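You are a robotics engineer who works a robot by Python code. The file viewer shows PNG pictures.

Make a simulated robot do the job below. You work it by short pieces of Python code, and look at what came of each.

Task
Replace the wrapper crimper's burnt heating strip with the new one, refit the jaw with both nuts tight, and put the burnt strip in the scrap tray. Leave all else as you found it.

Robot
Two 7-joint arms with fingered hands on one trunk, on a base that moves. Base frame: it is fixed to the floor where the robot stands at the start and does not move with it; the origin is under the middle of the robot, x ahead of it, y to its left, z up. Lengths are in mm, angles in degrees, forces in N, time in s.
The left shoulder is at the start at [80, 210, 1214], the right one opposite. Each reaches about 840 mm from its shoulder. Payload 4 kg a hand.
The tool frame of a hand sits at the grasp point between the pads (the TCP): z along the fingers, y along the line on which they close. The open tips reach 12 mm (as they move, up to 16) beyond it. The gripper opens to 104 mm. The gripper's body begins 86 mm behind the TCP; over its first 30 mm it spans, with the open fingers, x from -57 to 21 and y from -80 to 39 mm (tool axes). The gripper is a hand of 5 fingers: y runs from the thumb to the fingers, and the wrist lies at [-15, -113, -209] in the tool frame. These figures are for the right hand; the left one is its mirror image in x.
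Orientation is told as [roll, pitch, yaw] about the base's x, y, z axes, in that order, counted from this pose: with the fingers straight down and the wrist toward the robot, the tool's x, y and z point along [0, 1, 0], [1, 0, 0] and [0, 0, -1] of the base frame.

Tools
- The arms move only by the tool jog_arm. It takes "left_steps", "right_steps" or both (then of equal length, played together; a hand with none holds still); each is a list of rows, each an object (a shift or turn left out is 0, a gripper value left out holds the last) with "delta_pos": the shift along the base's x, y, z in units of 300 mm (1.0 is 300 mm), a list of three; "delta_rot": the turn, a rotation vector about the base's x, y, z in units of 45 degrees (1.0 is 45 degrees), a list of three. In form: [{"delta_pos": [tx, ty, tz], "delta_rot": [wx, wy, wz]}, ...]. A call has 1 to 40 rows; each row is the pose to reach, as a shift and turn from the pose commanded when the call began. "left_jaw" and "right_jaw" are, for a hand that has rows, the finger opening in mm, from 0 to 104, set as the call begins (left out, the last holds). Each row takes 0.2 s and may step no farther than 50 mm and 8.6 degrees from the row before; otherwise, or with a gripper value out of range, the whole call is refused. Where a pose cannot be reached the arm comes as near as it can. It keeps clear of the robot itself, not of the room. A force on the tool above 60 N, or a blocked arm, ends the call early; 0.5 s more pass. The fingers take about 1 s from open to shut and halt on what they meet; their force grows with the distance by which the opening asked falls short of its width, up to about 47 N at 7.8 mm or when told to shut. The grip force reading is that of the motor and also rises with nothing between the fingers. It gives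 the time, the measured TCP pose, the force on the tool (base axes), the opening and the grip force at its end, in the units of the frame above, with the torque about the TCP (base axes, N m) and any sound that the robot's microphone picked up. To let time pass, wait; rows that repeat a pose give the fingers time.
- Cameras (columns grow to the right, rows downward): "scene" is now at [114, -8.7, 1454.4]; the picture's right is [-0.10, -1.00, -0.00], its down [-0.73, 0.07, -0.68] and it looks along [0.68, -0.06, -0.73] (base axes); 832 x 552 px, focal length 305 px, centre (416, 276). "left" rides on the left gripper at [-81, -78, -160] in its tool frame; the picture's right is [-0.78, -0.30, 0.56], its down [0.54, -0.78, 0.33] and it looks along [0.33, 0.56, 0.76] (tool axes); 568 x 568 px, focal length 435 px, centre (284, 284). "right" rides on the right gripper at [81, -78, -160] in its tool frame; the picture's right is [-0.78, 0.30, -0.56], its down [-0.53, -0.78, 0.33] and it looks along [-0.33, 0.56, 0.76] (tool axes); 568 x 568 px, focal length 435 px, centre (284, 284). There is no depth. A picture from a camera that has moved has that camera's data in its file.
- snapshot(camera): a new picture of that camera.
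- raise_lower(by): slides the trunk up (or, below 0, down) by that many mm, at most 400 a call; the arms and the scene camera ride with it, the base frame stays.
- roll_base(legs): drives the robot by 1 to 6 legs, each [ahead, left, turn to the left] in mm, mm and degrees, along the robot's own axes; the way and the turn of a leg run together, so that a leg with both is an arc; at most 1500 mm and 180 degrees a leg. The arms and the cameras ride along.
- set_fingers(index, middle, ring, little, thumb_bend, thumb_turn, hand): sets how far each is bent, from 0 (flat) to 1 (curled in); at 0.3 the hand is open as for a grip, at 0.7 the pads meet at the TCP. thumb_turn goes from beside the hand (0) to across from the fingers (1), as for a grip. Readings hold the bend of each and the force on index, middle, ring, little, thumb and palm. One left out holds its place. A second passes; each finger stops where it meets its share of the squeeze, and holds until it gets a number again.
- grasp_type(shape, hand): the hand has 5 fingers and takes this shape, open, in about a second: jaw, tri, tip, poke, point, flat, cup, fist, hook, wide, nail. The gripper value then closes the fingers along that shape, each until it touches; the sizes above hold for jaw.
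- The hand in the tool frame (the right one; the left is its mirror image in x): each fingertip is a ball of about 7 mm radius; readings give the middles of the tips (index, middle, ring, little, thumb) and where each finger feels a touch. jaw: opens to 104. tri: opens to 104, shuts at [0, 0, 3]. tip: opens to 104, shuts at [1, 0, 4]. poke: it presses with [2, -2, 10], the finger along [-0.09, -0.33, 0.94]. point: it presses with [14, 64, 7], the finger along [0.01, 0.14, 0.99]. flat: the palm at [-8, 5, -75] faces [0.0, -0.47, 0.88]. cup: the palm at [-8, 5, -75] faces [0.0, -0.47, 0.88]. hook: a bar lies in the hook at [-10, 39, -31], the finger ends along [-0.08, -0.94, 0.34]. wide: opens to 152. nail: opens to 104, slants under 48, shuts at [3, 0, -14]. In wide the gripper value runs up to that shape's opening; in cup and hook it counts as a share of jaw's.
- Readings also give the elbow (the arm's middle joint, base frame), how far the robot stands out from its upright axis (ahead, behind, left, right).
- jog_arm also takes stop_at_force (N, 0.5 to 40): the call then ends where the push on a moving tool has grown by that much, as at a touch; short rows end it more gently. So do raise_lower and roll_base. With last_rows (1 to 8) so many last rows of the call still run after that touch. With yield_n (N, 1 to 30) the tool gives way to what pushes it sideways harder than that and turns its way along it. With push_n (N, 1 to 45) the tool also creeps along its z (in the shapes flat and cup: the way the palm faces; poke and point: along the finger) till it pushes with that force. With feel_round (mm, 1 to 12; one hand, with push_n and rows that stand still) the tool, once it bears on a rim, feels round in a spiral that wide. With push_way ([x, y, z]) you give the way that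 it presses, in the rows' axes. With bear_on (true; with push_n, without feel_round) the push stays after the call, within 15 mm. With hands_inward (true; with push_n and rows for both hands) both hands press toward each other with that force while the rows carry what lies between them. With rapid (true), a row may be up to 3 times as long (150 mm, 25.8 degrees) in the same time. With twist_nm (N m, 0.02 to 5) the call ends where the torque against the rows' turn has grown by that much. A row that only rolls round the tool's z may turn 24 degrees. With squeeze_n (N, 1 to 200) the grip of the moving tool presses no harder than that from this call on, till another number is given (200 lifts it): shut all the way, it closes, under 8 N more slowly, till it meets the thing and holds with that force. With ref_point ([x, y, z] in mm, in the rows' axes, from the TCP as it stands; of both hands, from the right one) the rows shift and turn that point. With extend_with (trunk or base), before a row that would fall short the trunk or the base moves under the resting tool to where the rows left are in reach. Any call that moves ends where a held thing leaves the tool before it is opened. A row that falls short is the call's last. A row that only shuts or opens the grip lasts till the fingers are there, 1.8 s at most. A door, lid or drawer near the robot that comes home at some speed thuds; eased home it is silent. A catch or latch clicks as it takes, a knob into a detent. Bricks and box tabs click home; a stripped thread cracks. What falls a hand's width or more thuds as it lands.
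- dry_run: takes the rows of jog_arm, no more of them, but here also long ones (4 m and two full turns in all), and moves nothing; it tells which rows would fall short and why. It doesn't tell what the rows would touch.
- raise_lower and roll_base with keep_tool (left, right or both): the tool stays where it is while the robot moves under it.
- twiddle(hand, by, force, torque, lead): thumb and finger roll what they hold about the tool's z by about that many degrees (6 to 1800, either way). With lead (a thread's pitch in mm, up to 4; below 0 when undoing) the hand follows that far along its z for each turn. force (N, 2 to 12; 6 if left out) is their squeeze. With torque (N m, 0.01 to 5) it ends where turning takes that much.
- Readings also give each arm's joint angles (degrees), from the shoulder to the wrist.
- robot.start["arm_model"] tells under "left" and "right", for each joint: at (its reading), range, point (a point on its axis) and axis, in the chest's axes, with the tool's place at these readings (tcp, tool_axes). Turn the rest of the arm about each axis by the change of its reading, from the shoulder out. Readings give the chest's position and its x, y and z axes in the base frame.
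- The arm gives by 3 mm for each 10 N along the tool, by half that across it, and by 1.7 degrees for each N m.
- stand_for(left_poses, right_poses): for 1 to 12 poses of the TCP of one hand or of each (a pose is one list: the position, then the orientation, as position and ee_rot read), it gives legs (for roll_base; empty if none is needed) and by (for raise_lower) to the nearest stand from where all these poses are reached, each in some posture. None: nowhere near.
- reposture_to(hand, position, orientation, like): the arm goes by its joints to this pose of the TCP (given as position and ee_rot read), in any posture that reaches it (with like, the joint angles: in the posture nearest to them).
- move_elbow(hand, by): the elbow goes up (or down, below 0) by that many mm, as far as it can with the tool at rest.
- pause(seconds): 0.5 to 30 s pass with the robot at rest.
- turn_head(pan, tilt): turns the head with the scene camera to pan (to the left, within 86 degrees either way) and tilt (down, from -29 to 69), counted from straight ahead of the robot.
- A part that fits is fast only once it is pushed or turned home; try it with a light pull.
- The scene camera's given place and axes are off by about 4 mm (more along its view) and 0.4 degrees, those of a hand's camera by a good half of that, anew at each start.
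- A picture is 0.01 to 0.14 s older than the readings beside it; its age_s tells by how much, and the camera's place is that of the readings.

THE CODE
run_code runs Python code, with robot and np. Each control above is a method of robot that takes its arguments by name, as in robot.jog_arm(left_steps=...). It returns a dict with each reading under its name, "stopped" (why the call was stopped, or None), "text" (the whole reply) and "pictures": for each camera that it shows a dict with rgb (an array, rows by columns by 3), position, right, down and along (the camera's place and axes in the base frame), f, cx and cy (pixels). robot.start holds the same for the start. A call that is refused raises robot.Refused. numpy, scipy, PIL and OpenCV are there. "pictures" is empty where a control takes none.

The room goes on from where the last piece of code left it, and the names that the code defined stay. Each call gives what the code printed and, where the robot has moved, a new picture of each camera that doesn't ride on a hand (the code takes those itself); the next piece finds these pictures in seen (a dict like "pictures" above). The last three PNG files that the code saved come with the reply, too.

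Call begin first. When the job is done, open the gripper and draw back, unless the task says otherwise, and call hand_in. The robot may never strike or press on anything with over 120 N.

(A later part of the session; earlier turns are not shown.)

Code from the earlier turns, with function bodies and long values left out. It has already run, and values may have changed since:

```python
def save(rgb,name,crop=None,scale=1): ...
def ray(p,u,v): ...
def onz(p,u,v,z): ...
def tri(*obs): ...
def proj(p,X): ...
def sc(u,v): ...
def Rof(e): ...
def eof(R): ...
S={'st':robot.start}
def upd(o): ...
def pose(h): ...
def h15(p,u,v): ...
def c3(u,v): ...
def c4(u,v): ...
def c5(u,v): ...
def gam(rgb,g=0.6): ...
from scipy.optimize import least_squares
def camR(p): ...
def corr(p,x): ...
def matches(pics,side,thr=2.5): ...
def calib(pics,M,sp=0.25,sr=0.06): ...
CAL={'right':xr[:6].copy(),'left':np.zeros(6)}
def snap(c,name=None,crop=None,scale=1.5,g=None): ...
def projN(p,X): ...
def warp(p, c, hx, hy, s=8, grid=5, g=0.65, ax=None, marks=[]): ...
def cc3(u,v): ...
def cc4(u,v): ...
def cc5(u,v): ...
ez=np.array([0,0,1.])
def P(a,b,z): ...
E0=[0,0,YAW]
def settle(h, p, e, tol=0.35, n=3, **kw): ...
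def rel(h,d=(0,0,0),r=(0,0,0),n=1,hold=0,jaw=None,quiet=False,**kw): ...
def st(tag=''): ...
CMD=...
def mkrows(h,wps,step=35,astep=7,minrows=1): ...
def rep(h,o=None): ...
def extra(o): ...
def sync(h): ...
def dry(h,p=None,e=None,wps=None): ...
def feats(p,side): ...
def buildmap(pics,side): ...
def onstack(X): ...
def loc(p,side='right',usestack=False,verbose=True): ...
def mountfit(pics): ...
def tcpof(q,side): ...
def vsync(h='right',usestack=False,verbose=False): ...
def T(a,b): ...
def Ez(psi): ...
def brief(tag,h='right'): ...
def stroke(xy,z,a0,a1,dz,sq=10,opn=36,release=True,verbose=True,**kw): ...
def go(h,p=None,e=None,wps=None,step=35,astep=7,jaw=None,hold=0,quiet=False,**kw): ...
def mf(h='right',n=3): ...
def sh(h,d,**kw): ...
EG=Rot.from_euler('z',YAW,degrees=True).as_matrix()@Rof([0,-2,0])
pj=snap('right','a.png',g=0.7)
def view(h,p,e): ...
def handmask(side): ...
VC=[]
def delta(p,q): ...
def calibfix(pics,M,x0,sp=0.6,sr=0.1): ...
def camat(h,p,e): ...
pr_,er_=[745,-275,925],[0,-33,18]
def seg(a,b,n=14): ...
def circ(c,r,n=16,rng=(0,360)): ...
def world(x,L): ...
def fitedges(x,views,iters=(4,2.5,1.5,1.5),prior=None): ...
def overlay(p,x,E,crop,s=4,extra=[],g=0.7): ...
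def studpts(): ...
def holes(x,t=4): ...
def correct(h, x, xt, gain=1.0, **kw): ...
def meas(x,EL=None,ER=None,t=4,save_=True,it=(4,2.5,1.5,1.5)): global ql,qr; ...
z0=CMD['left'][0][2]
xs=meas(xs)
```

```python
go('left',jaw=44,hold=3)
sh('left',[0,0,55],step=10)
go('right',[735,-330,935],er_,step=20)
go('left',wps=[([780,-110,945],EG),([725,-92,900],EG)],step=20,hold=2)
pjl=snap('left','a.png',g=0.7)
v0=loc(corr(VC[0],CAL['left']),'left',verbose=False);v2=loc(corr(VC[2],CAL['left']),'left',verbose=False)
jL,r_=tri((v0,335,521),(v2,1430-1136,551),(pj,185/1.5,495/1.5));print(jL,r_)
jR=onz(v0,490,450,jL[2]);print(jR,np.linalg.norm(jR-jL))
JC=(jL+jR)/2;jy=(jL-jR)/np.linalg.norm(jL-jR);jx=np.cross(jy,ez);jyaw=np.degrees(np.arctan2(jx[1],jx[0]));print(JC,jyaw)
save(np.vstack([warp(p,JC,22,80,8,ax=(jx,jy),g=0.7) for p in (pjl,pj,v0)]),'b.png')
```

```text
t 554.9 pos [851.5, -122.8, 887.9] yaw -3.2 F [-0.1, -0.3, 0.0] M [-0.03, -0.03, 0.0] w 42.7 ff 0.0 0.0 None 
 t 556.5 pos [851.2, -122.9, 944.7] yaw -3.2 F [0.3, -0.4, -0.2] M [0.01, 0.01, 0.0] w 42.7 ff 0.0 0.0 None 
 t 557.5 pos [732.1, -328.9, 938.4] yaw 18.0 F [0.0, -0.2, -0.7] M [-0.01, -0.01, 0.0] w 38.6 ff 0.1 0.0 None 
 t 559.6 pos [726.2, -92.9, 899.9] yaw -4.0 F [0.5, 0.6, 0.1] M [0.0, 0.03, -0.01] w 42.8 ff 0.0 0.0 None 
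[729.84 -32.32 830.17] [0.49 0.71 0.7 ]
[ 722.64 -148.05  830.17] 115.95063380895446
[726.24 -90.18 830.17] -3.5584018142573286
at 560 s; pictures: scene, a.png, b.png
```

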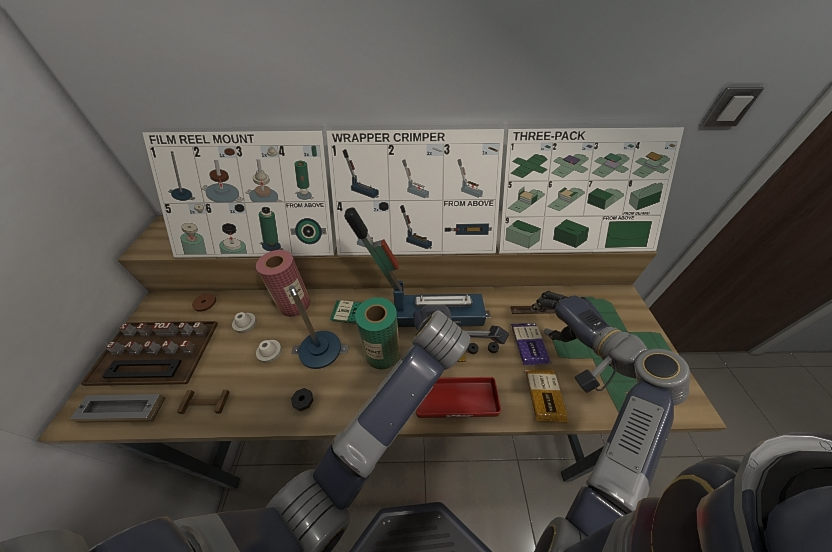

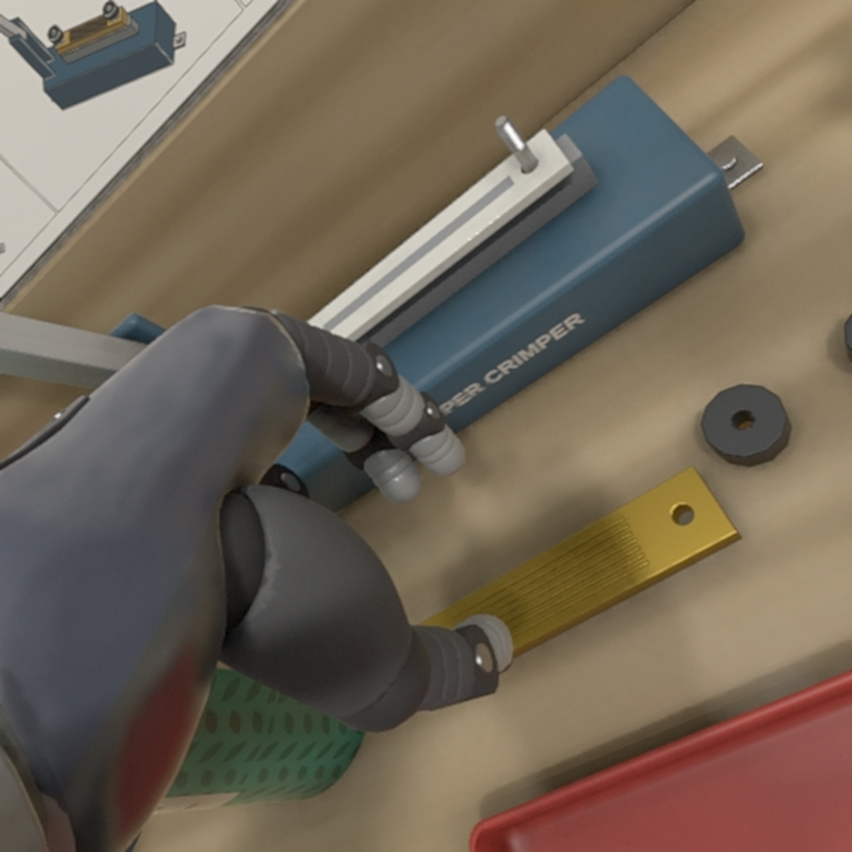

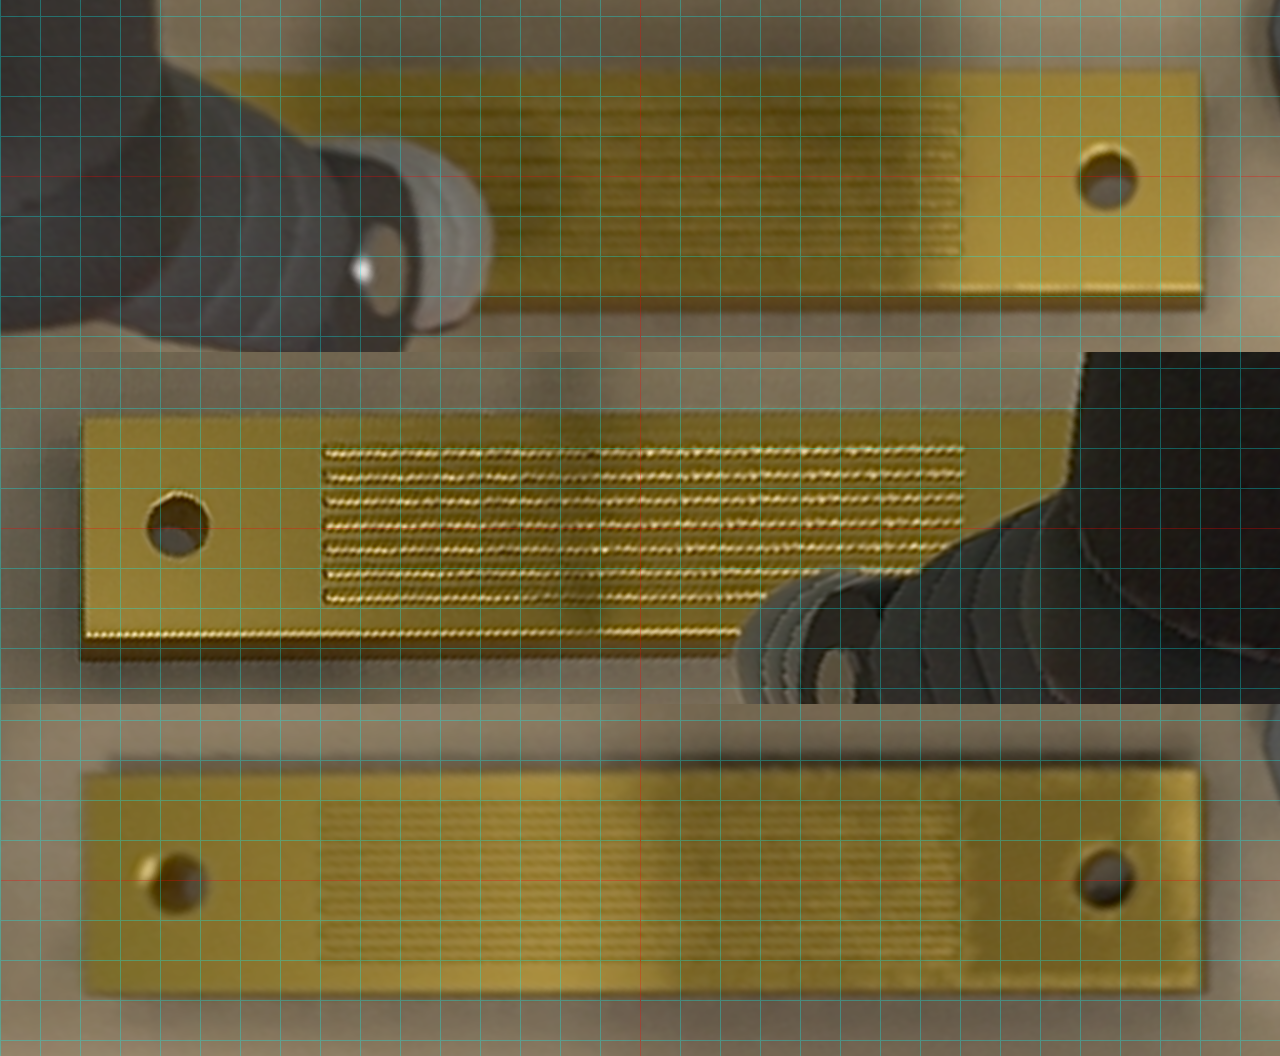

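```python
EJ=Rof([0,0,-3.5])
print('left offset',np.array(S['st']['left_position'])-CMD['left'][0],tcpof(pjl,'left')[0]-CMD['left'][0])
go('left',[726,-90,845],EJ,step=10,jaw=46,hold=2);print(S['st']['left_elbow'])
p=snap('left');print(tcpof(p,'left')[0])
go('left',[726,-90,826],EJ,step=1.5,stop_at_force=2.5);print(mf('left'))
p=snap('left','a.png',(148,200,468,520),3,g=0.8);print(tcpof(p,'left')[0])
save(warp(p,JC,35,80,8,ax=(jx,jy),g=0.7),'b.png')
```

```text
left offset [ 1.2 -0.9 -0.1] [ 1.16  0.87 -2.24]
 t 561.7 pos [726.6, -89.5, 843.2] yaw -3.5 F [-0.3, 0.2, -0.6] M [-0.01, -0.03, -0.01] w 44.2 ff 0.0 0.0 None 
[411.3, 141.6, 986.1]
[727.03 -88.65 842.81]
 t 564.3 pos [726.2, -88.7, 832.8] yaw -3.5 F [0.2, 0.1, -0.4] M [0.02, 0.03, 0.02] w 45.8 ff 0.0 0.0 None STOP stopped in row 11 (left hand): the force on the tool changed by as much as was asked; the commanded pose now lies on the row's line, as far along as the tool got
[-0.12 -0.04  0.06]
[725.85 -88.87 830.56]
at 565 s; pictures: scene, a.png, b.png
```

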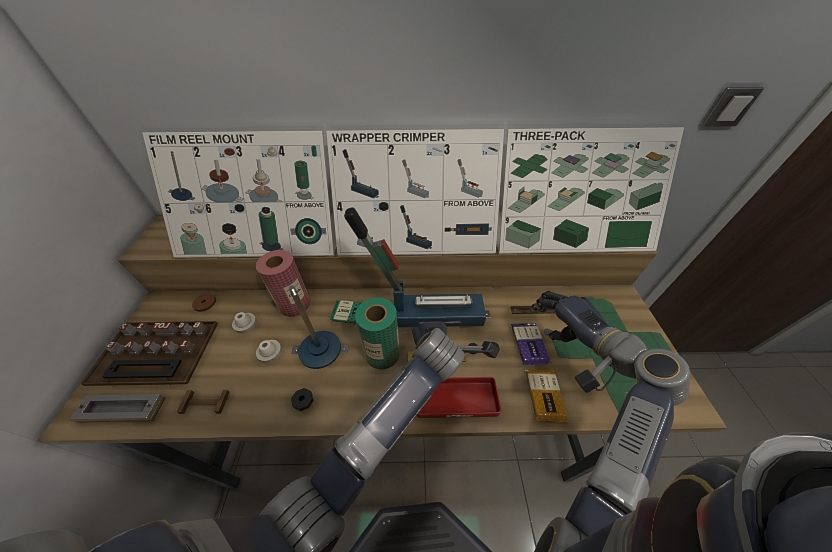

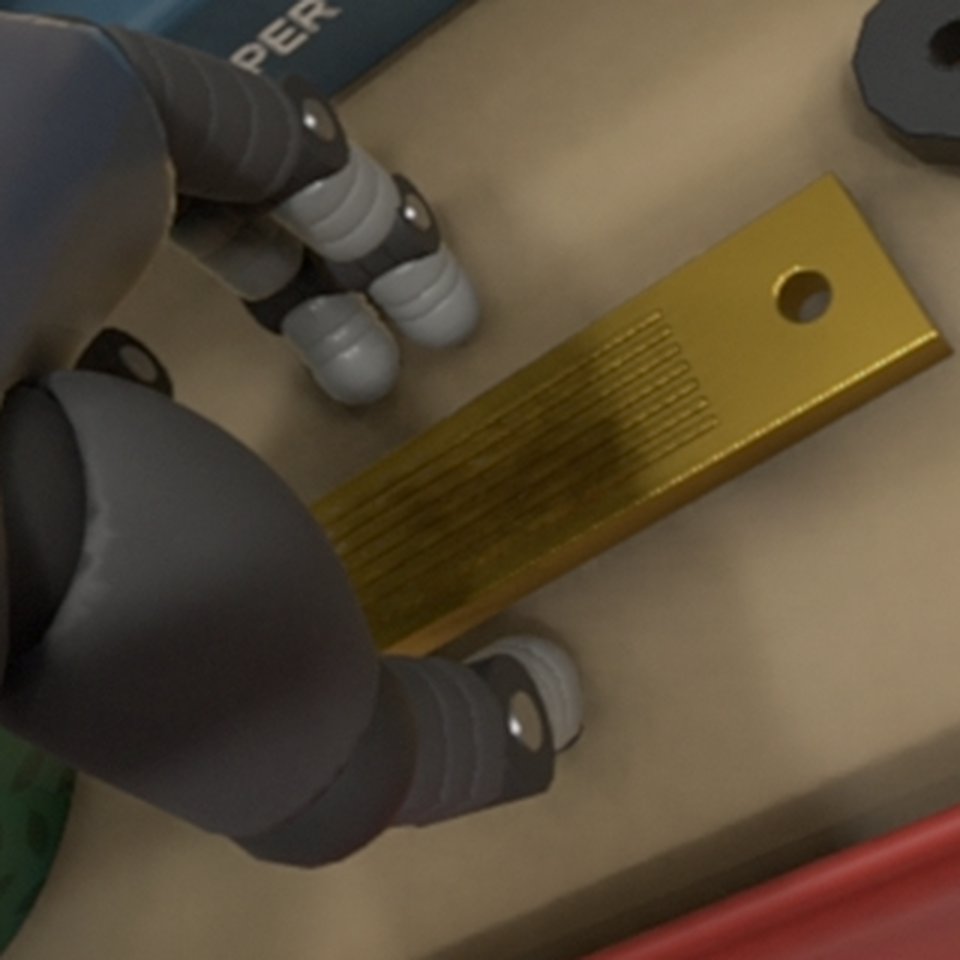

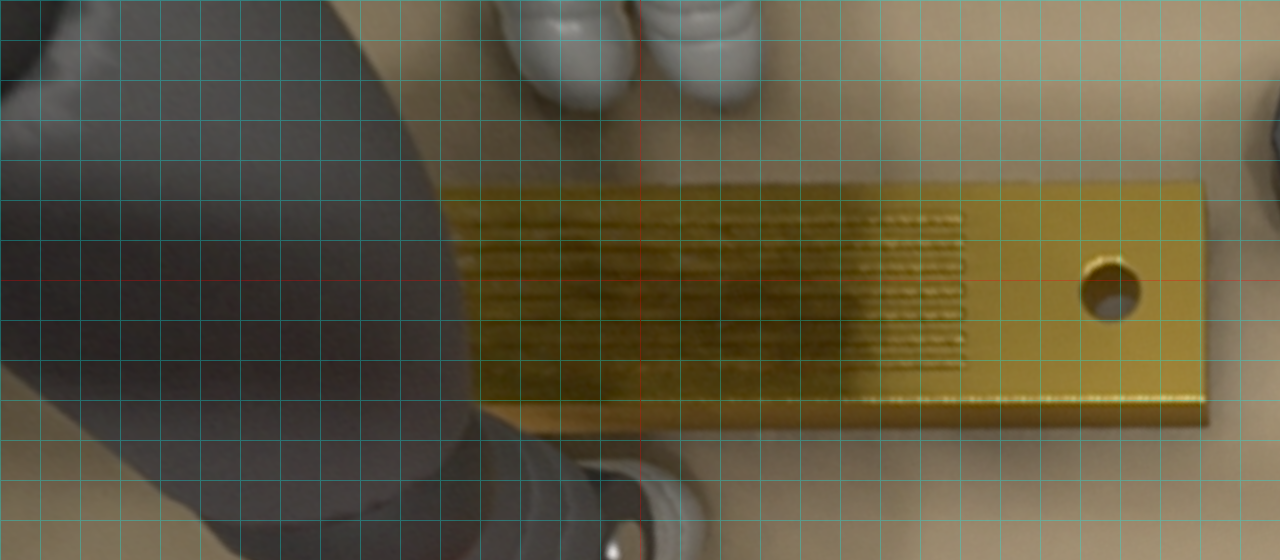

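```python
sh('left',[-0.4,-1.2,-0.7],hold=2);print(mf('left'))
go('left',jaw=0,squeeze_n=18,hold=5);print(S['st']['left_fingertips'],S['st']['left_finger forces'],mf('left'))
p=snap('left','a.png',(148,200,468,520),3,g=0.8)
sh('left',[0,0,15],step=2.5,hold=1);print(mf('left'),S['st']['left_touch'])
p=snap('left','b.png',(148,200,468,520),3,g=0.8)
```

```text
t 565.8 pos [728.3, -91.8, 832.1] yaw -3.5 F [-0.4, -0.2, 0.3] M [0.02, 0.0, -0.01] w 45.8 ff 0.0 0.0 [None, [13.0, 28.9, 12.1], None, None, None] 
[0.1  0.23 0.75]
 t 568.5 pos [728.1, -91.6, 832.1] yaw -3.5 F [-0.4, 0.7, 1.2] M [-0.03, -0.06, 0.04] w 23.6 ff 7.6 11.2 [[-9.0, 13.1, 5.6], [8.2, 11.9, 4.1], None, None, [-0.2, -16.1, 3.4]] 
[[-8.6, 16.5, 3.7], [7.6, 15.4, 3.0], [25.1, -5.8, -56.6], [36.0, -7.7, -62.5], [-0.5, -22.3, 2.8]] [7.6, 5.1, 0.0, 0.0, 11.2, 0.1] [0.84 0.17 0.75]
 t 571.4 pos [726.5, -93.6, 844.9] yaw -3.5 F [0.0, -0.9, -2.0] M [0.03, 0.0, 0.02] w 20.8 ff 8.4 16.4 [[-8.3, 10.7, 4.6], [9.5, 11.1, 3.2], None, None, [0.5, -16.6, 3.2]] 
[ 0.14  0.   -3.32] [[-8.4, 10.7, 3.9], [8.2, 11.2, 4.1], None, None, [0.1, -16.7, 3.3]]
at 572 s; pictures: scene, a.png, b.png
```

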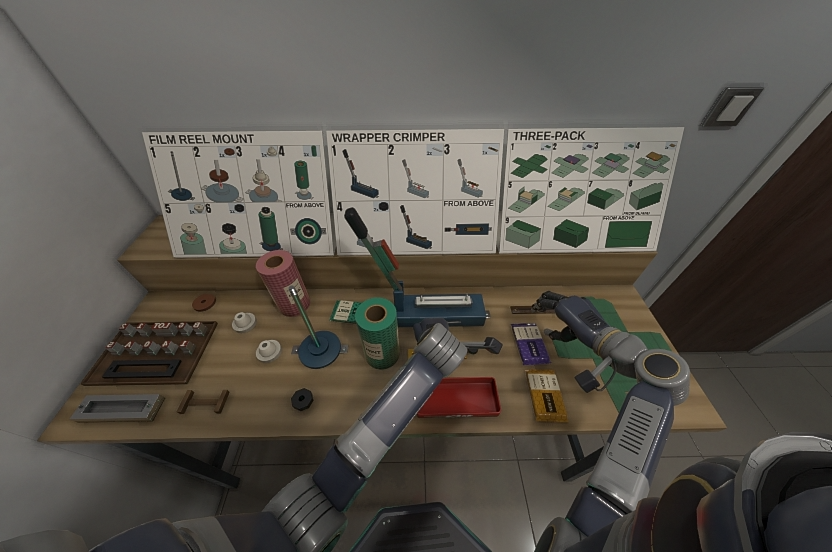

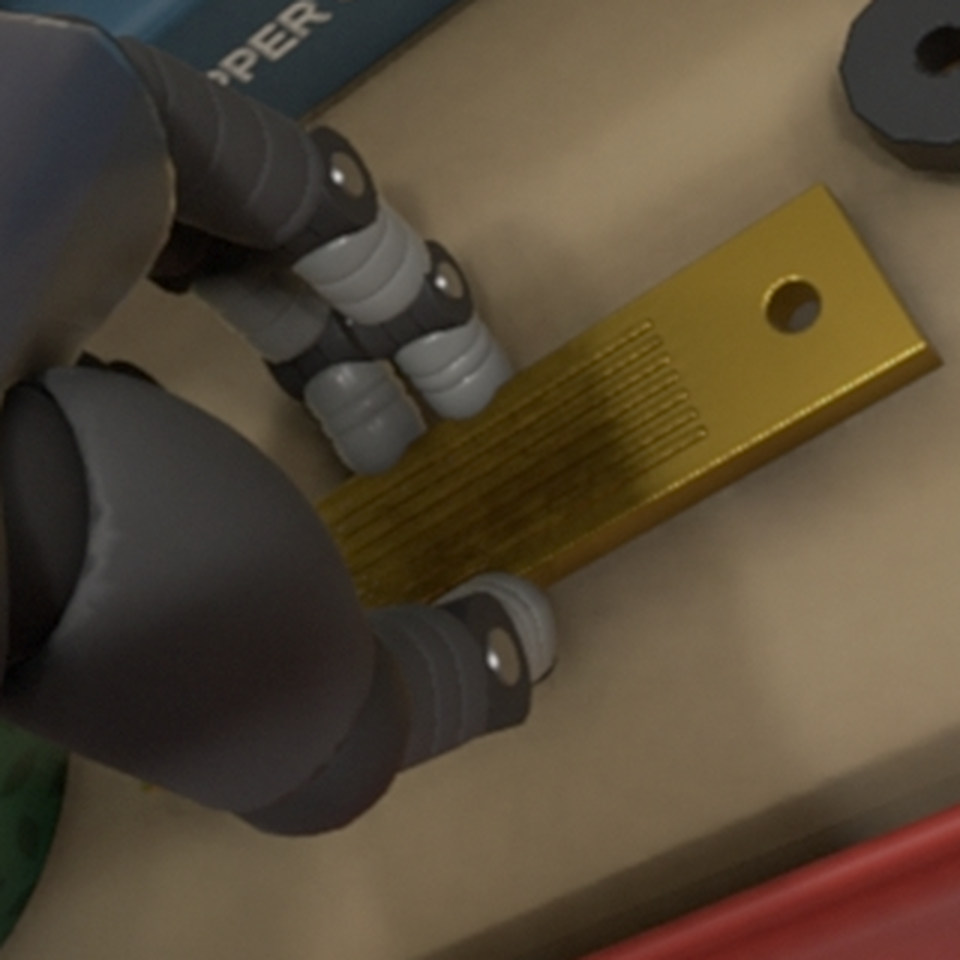

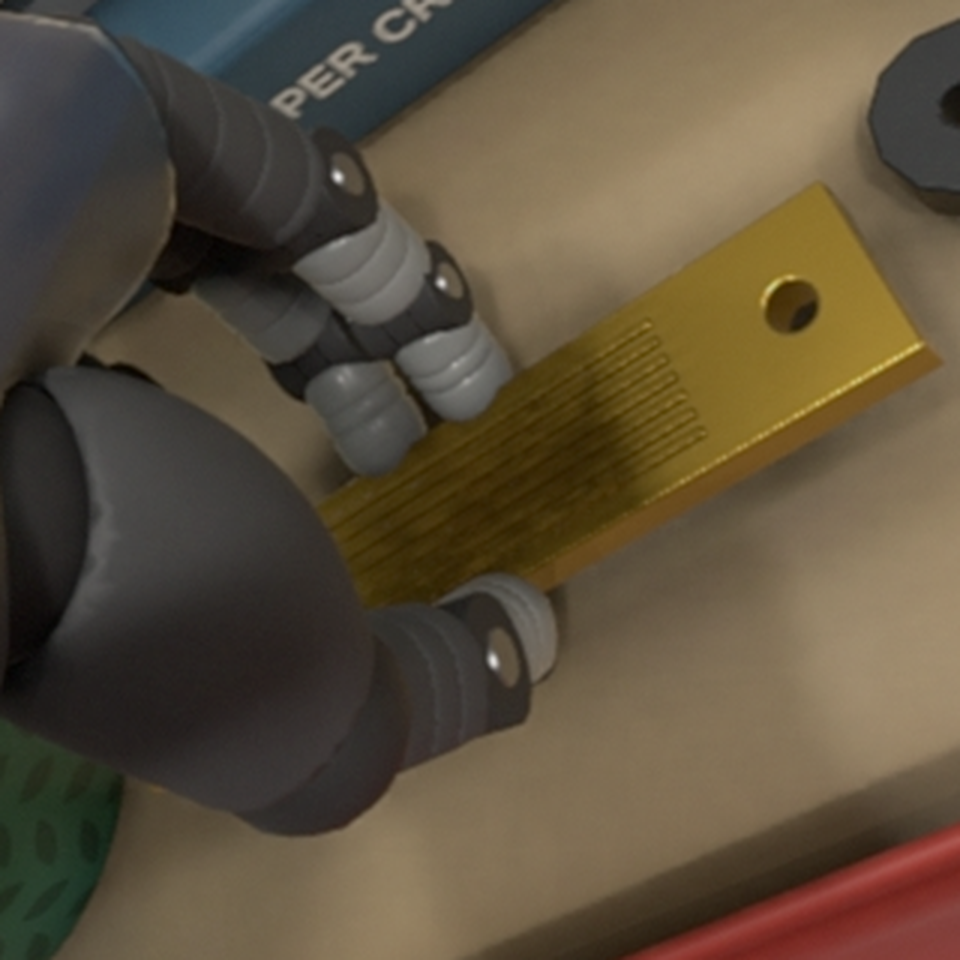

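```python
go('left',wps=[([728,-100,900],None),([760,-122,942],E0),(P(2,-1.5,940),E0)],step=14,hold=2)
go('right',pr_,er_,step=20,hold=3)
ql=loc(snap('left'),'left');qr=loc(snap('right'))
save(gam(ql['rgb'],0.7),'a.png',(240,240,490,420),5);save(gam(qr['rgb'],0.7),'b.png',(10,40,260,290),4)
```

```text
t 576.1 pos [852.8, -124.8, 939.8] yaw -4.0 F [0.2, -0.8, -3.5] M [-0.02, -0.03, 0.0] w 20.0 ff 8.5 17.4 [[-9.1, 11.9, 5.0], [9.6, 11.7, 3.8], None, None, [0.9, -15.4, 3.0]] 
 t 577.4 pos [743.7, -275.3, 927.9] yaw 18.0 F [-0.9, -0.3, 1.1] M [0.0, -0.04, -0.01] w 38.6 ff 0.1 0.0 None 
loc n 66 inl 49 low 0 x [-0.41 -0.26  0.49  0.07  0.03 -0.07] tcp [ 854.39 -124.88  939.21] [ 0.14 -0.13 -4.02]
loc n 233 inl 165 low 1 x [ 0.21 -0.43  0.23  0.01 -0.02  0.06] tcp [ 744.48 -275.38  927.42] [  0.34 -32.94  18.  ]
at 577 s; pictures: scene, a.png, b.png
```

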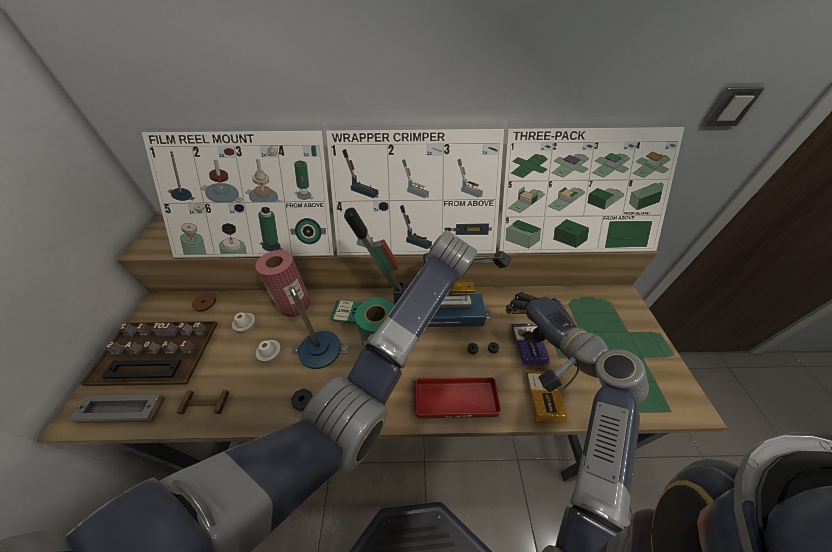

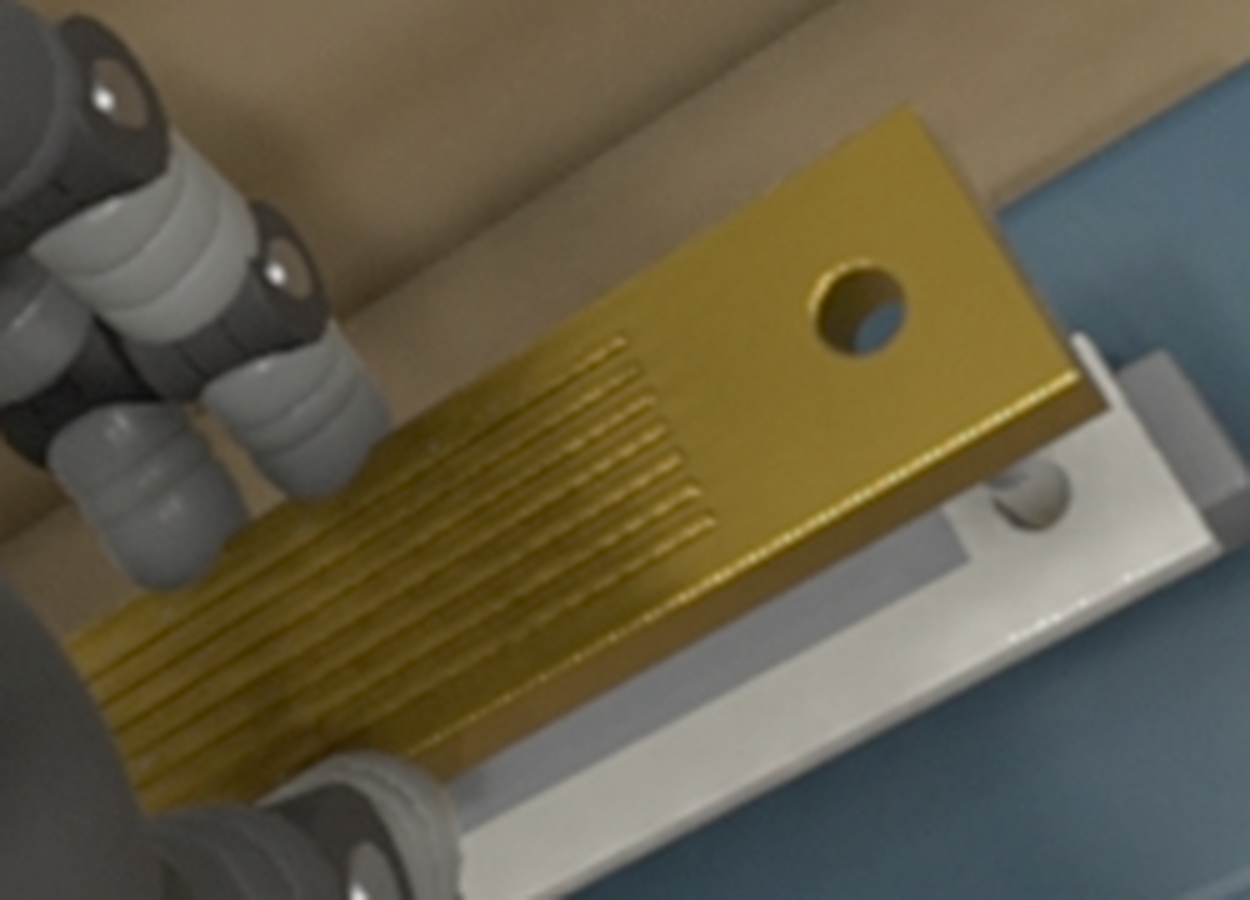

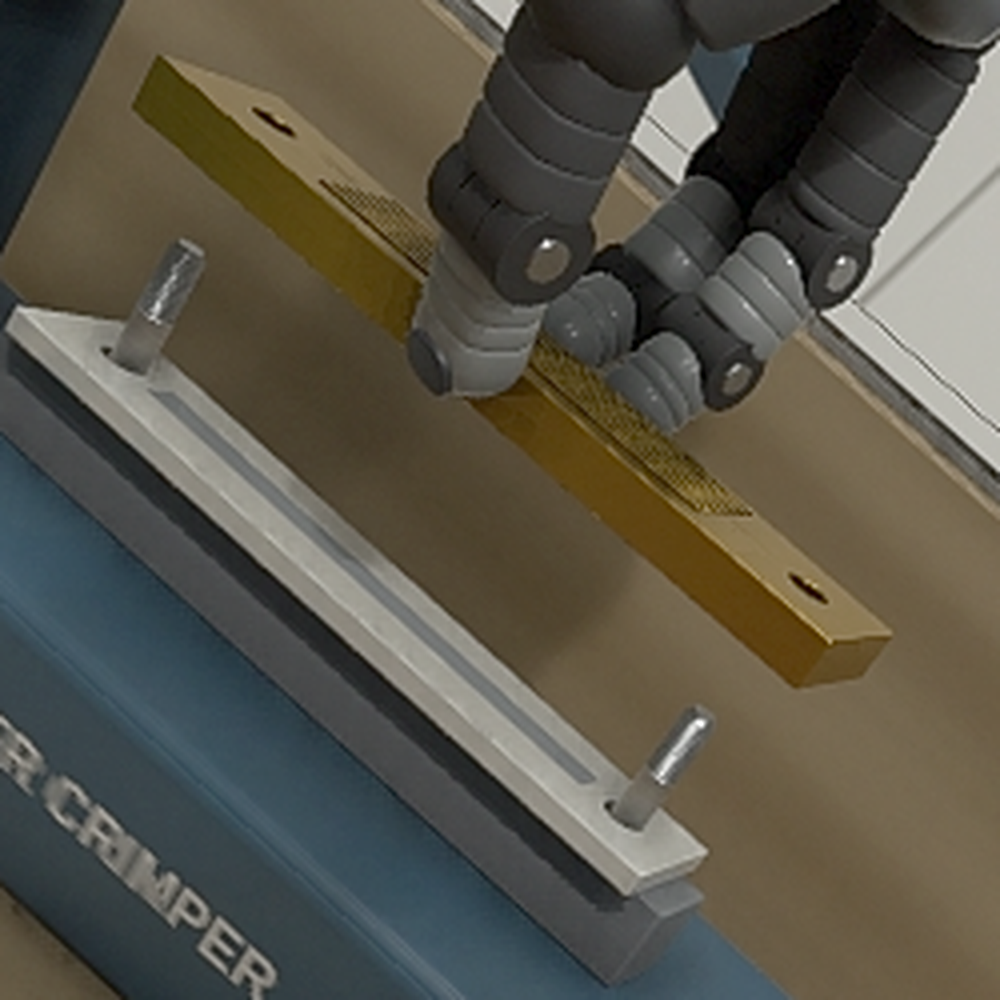

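```python
JL_=seg((14,-67,0),(14,-24,0))+seg((14,16,0),(14,24,0),4)+seg((-12,-70,0),(12,-70,0),8)+seg((-14,-67,-10),(-14,-10,-10),18)+circ((0,-58,0),3.85)
JR_=seg((-14,-67,-10),(-14,-15,-10))+seg((-14,22,-10),(-14,67,-10))+seg((14,-67,0),(14,-44,0),8)+seg((14,44,0),(14,67,0),8)+seg((-12,70,0),(12,70,0),5)+seg((-12,-70,-10),(12,-70,-10),6)+seg((-14,70,-1.5),(-14,70,-8.5),4)+seg((14,-70,-1.5),(14,-70,-8.5),4)+seg((-14,-67,0),(-14,-44,0),6)+seg((-14,44,0),(-14,67,0),6)+circ((0,-58,0),3.85,8)+circ((0,58,0),3.85,8)
def l5(u,v,L): return (ql,240+u/5,240+v/5,L)
def r4(u,v,L): return (qr,10+u/4,40+v/4,L)
pts=[l5(859,308,(0,-58,0)),l5(908,102,(14,-70,0)),l5(1108,408,(-14,-70,-10)),r4(807,587,(0,-58,0)),r4(273,121,(0,58,0)),r4(160,54,(-14,70,0)),r4(132,104,(-14,70,-10)),r4(795,688,(-14,-70,-10)),r4(893,634,(14,-70,0))]
x0=least_squares(lambda x:np.concatenate([proj(p,world(x,np.array(L)))-[u,v] for p,u,v,L in pts]),np.array([0,0,938.,0,0,0])).x;print(x0)
xj=meas(x0,JL_,JR_,10,it=(2,1.5,1.5))
```

```text
[  2.56  -0.97 938.3   -0.87   2.31  -0.15]
x [  2.38  -1.14 938.25  -0.92   1.07  -0.23] res 0.32 139 holes [array([ 2.41, -1.18, 14.33]), array([ 1.97, -1.41, 16.19])]
at 577 s; pictures: a.png, b.png
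```

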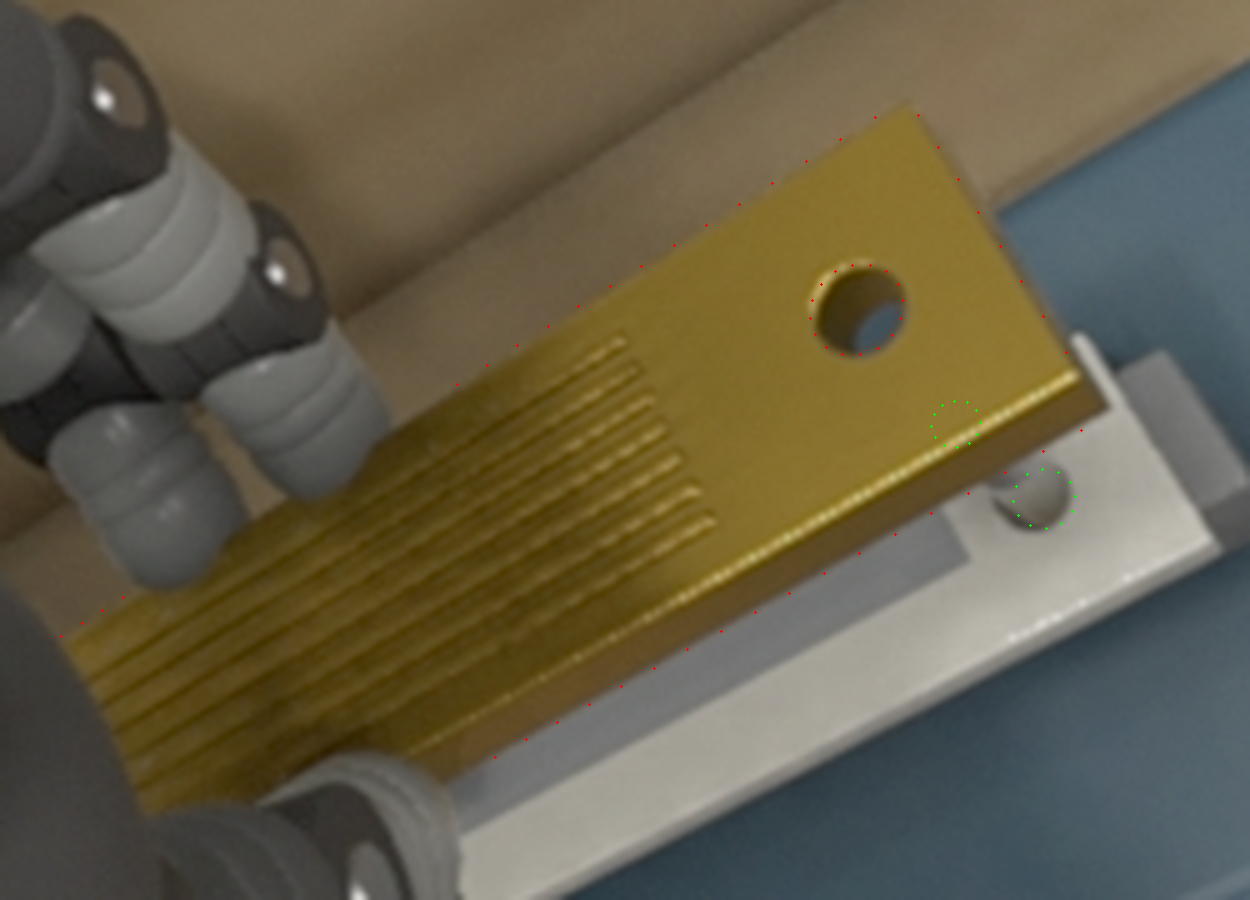

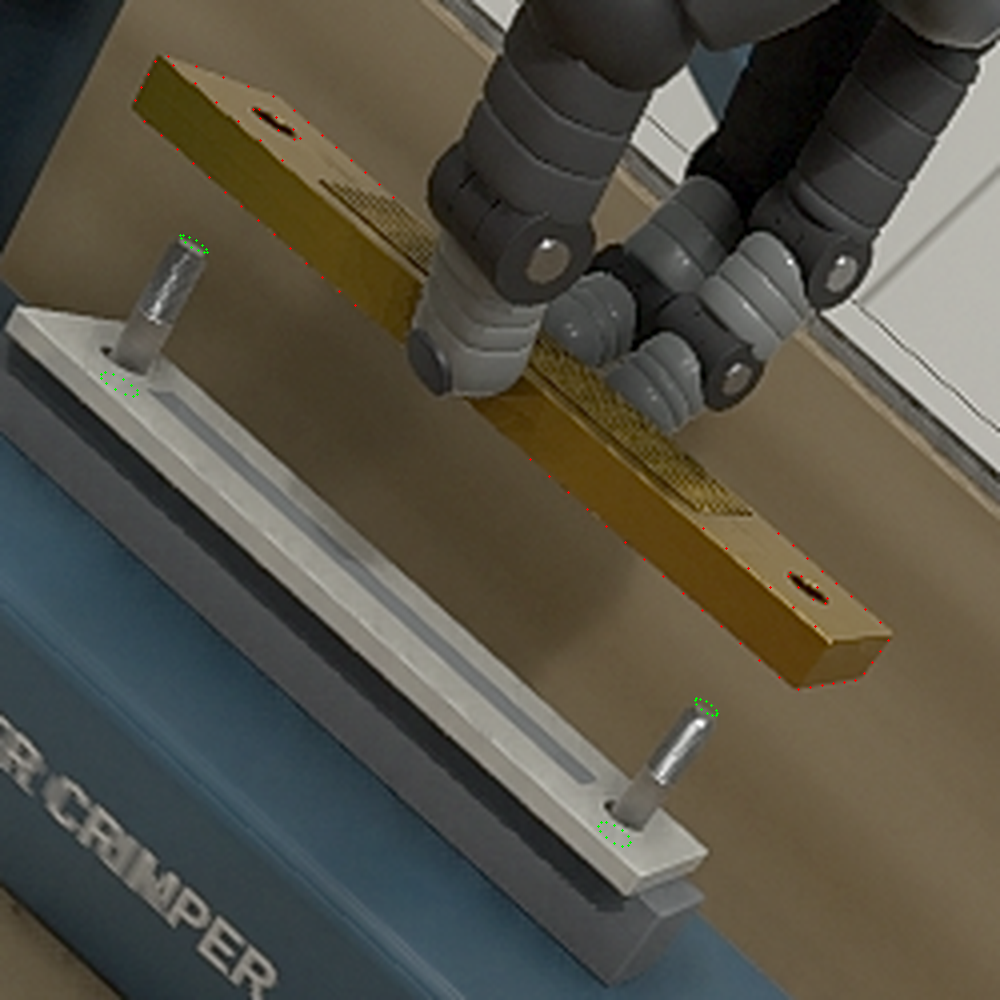

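```python
xj=correct('left',xj,[1.0,-0.4,927,-0.3,0.3,-0.1],step=3,hold=3);xj=meas(xj,JL_,JR_,10)
for k in range(6):
    H=holes(xj,10);e=max(np.hypot(*h_[:2]) for h_ in H)
    if e<0.5 and max(h_[2] for h_ in H)<2.8: break
    xj=correct('left',xj,[0,0,924.3,0,0,0],gain=0.55,step=2,hold=3,quiet=True)
    xj=meas(xj,JL_,JR_,10)
brief('','left')
```

```text
t 578.9 pos [854.0, -125.5, 928.7] yaw -4.0 F [1.1, 0.4, -3.8] M [0.0, -0.01, 0.01] w 19.6 ff 8.4 17.4 [[-8.1, 11.8, 3.9], [9.9, 12.0, 3.9], None, None, [1.0, -15.7, 2.1]] 
x [  1.34  -0.33 926.86   0.35   0.77   0.93] res 0.39 147 holes [array([ 0.26, -0.16,  4.22]), array([ 2.14, -0.39,  3.5 ])]
x [  0.52   1.11 925.05   0.37   0.56   0.27] res 0.4 148 holes [array([0.14, 1.3 , 2.42]), array([0.7 , 1.06, 1.68])]
x [ -0.28   0.24 924.89   0.27  -0.49  -0.63] res 0.32 149 holes [array([0.43, 0.4 , 2.16]), array([-0.82,  0.16,  1.62])]
x [ -0.42   0.39 924.94   0.63  -0.76  -1.03] res 0.33 150 holes [array([0.75, 0.61, 2.58]), array([-1.32,  0.39,  1.3 ])]
x [ -0.02   0.32 923.78   0.16  -0.14  -0.74] res 0.36 145 holes [array([0.75, 0.46, 0.95]), array([-0.74,  0.23,  0.62])]
x [  0.3    0.02 924.89   0.02   0.17  -0.39] res 0.37 147 holes [array([0.66, 0.15, 1.91]), array([-0.13, -0.09,  1.87])]
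x [  0.13   0.06 924.75  -0.19   0.13   0.03] res 0.3 148 holes [array([0.08, 0.16, 1.56]), array([ 0.14, -0.09,  1.94])]
 t 584.6 pos [851.4, -124.8, 926.5] yaw -3.2 F [-0.2, -0.2, -3.5] M [0.01, 0.03, -0.01] w 19.2 ff 8.2 17.9 [[-8.2, 11.4, 3.6], [9.7, 12.1, 4.1], None, None, [1.2, -16.7, 2.5]]
at 585 s; pictures: scene, a.png, b.png
```

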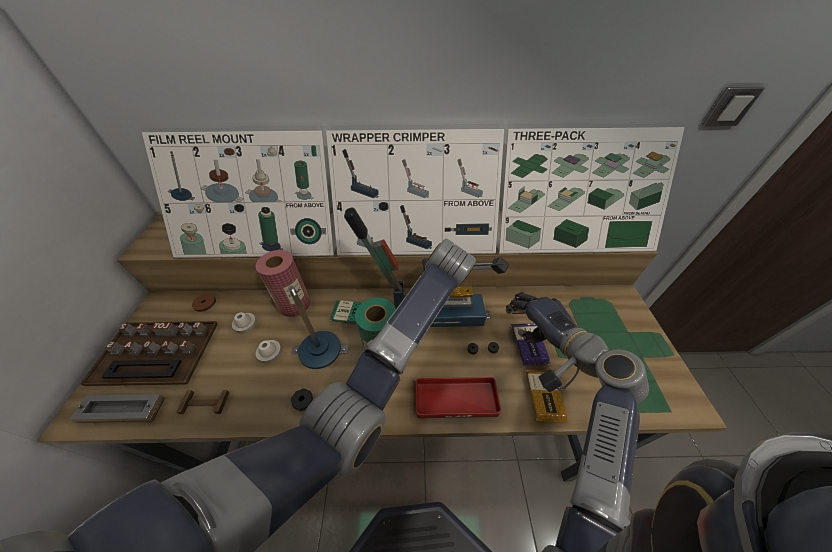

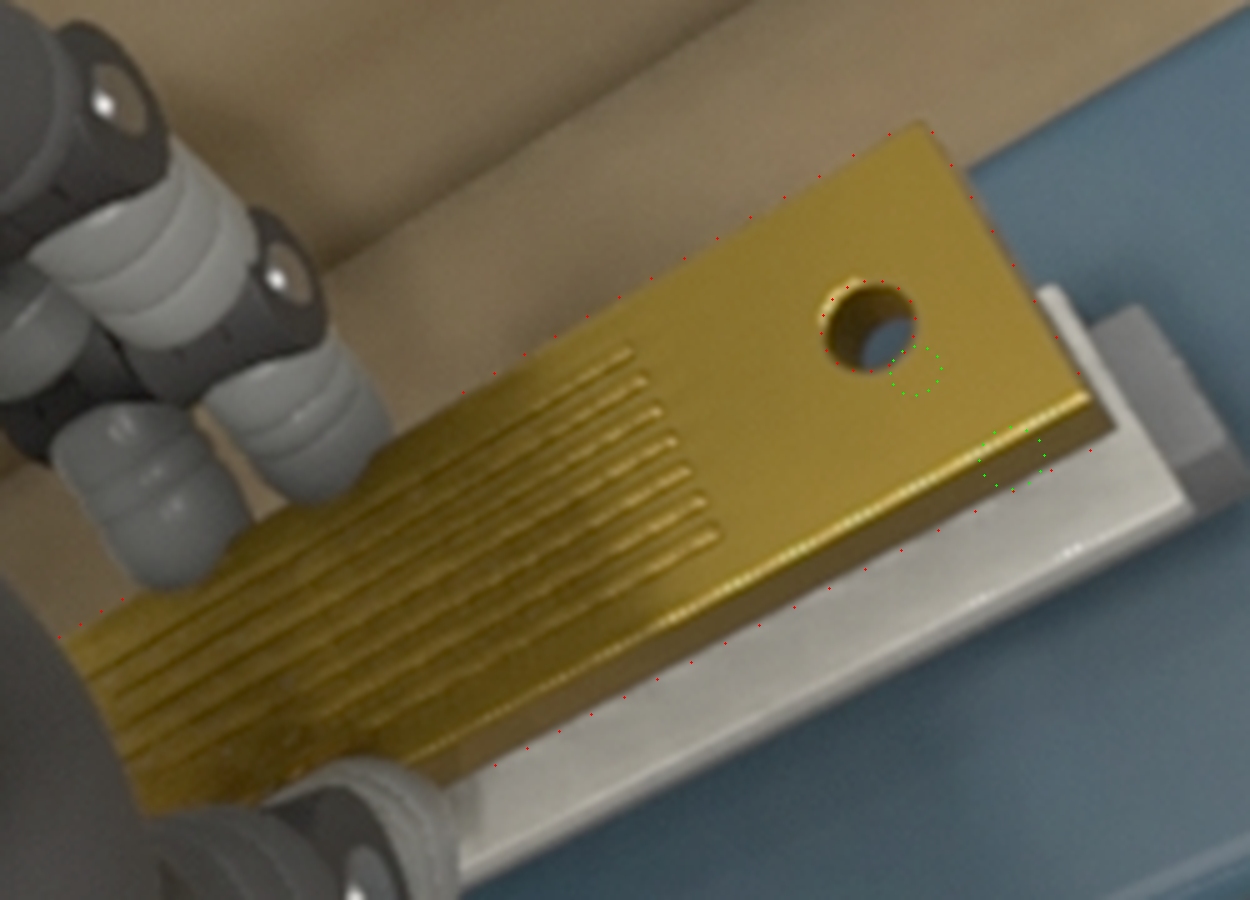

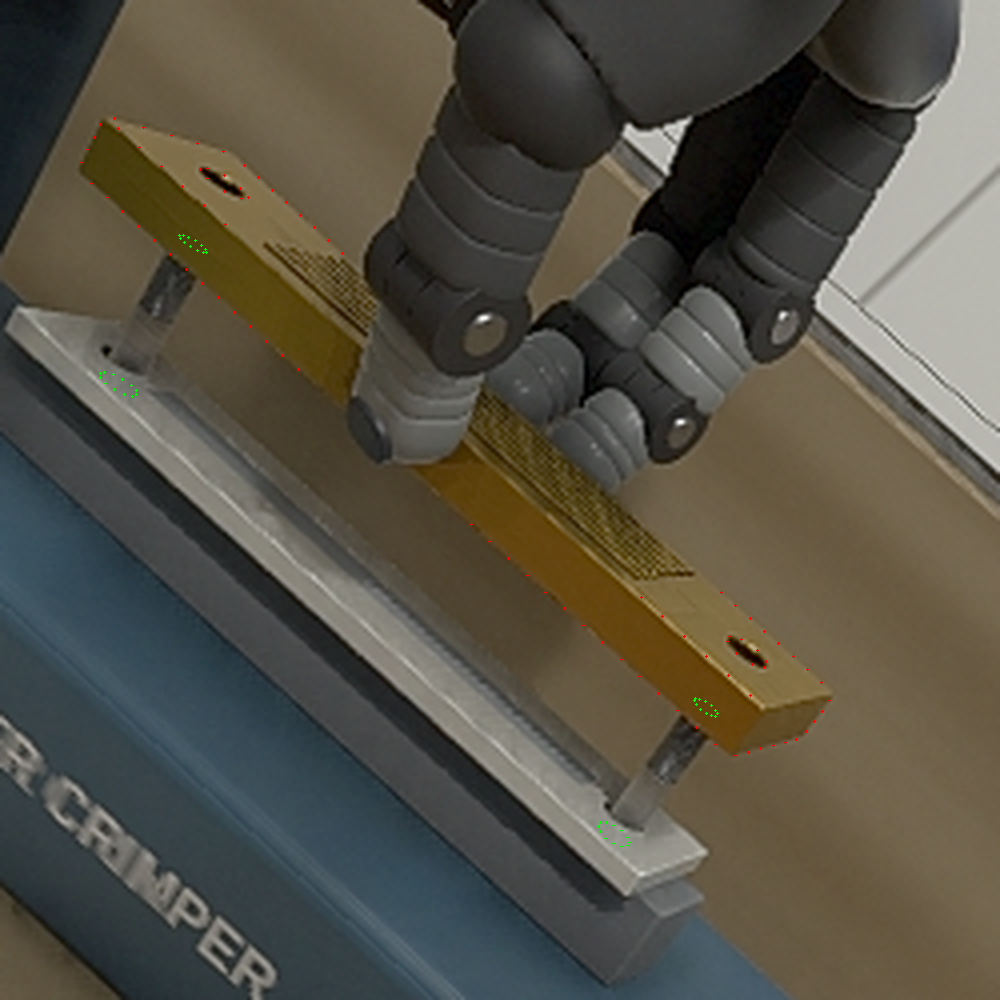

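```python
z0=CMD['left'][0][2]
sh('left',[0,0,-8],step=0.75,stop_at_force=2.5);print(mf('left'))
xj[2]+=CMD['left'][0][2]-z0
xj=meas(xj,JL_,JR_,10)
```

```text
t 586.7 pos [853.2, -125.1, 923.7] yaw -3.2 F [0.4, -0.4, -2.9] M [0.0, -0.03, 0.02] w 19.1 ff 8.7 18.1 [[-8.9, 10.6, 4.1], [7.9, 11.2, 3.7], None, None, [0.6, -16.8, 3.1]] STOP stopped in row 8 (left hand): the force on the tool changed by as much as was asked; the commanded pose now lies on the row's line, as far along as the tool got
[-0.42 -0.2  -2.18]
x [ -0.12  -2.11 922.01   0.12   0.11   0.75] res 0.31 148 holes [array([-0.91, -1.97, -0.86]), array([ 0.62, -2.21, -1.11])]
at 588 s; pictures: scene, a.png, b.png
```

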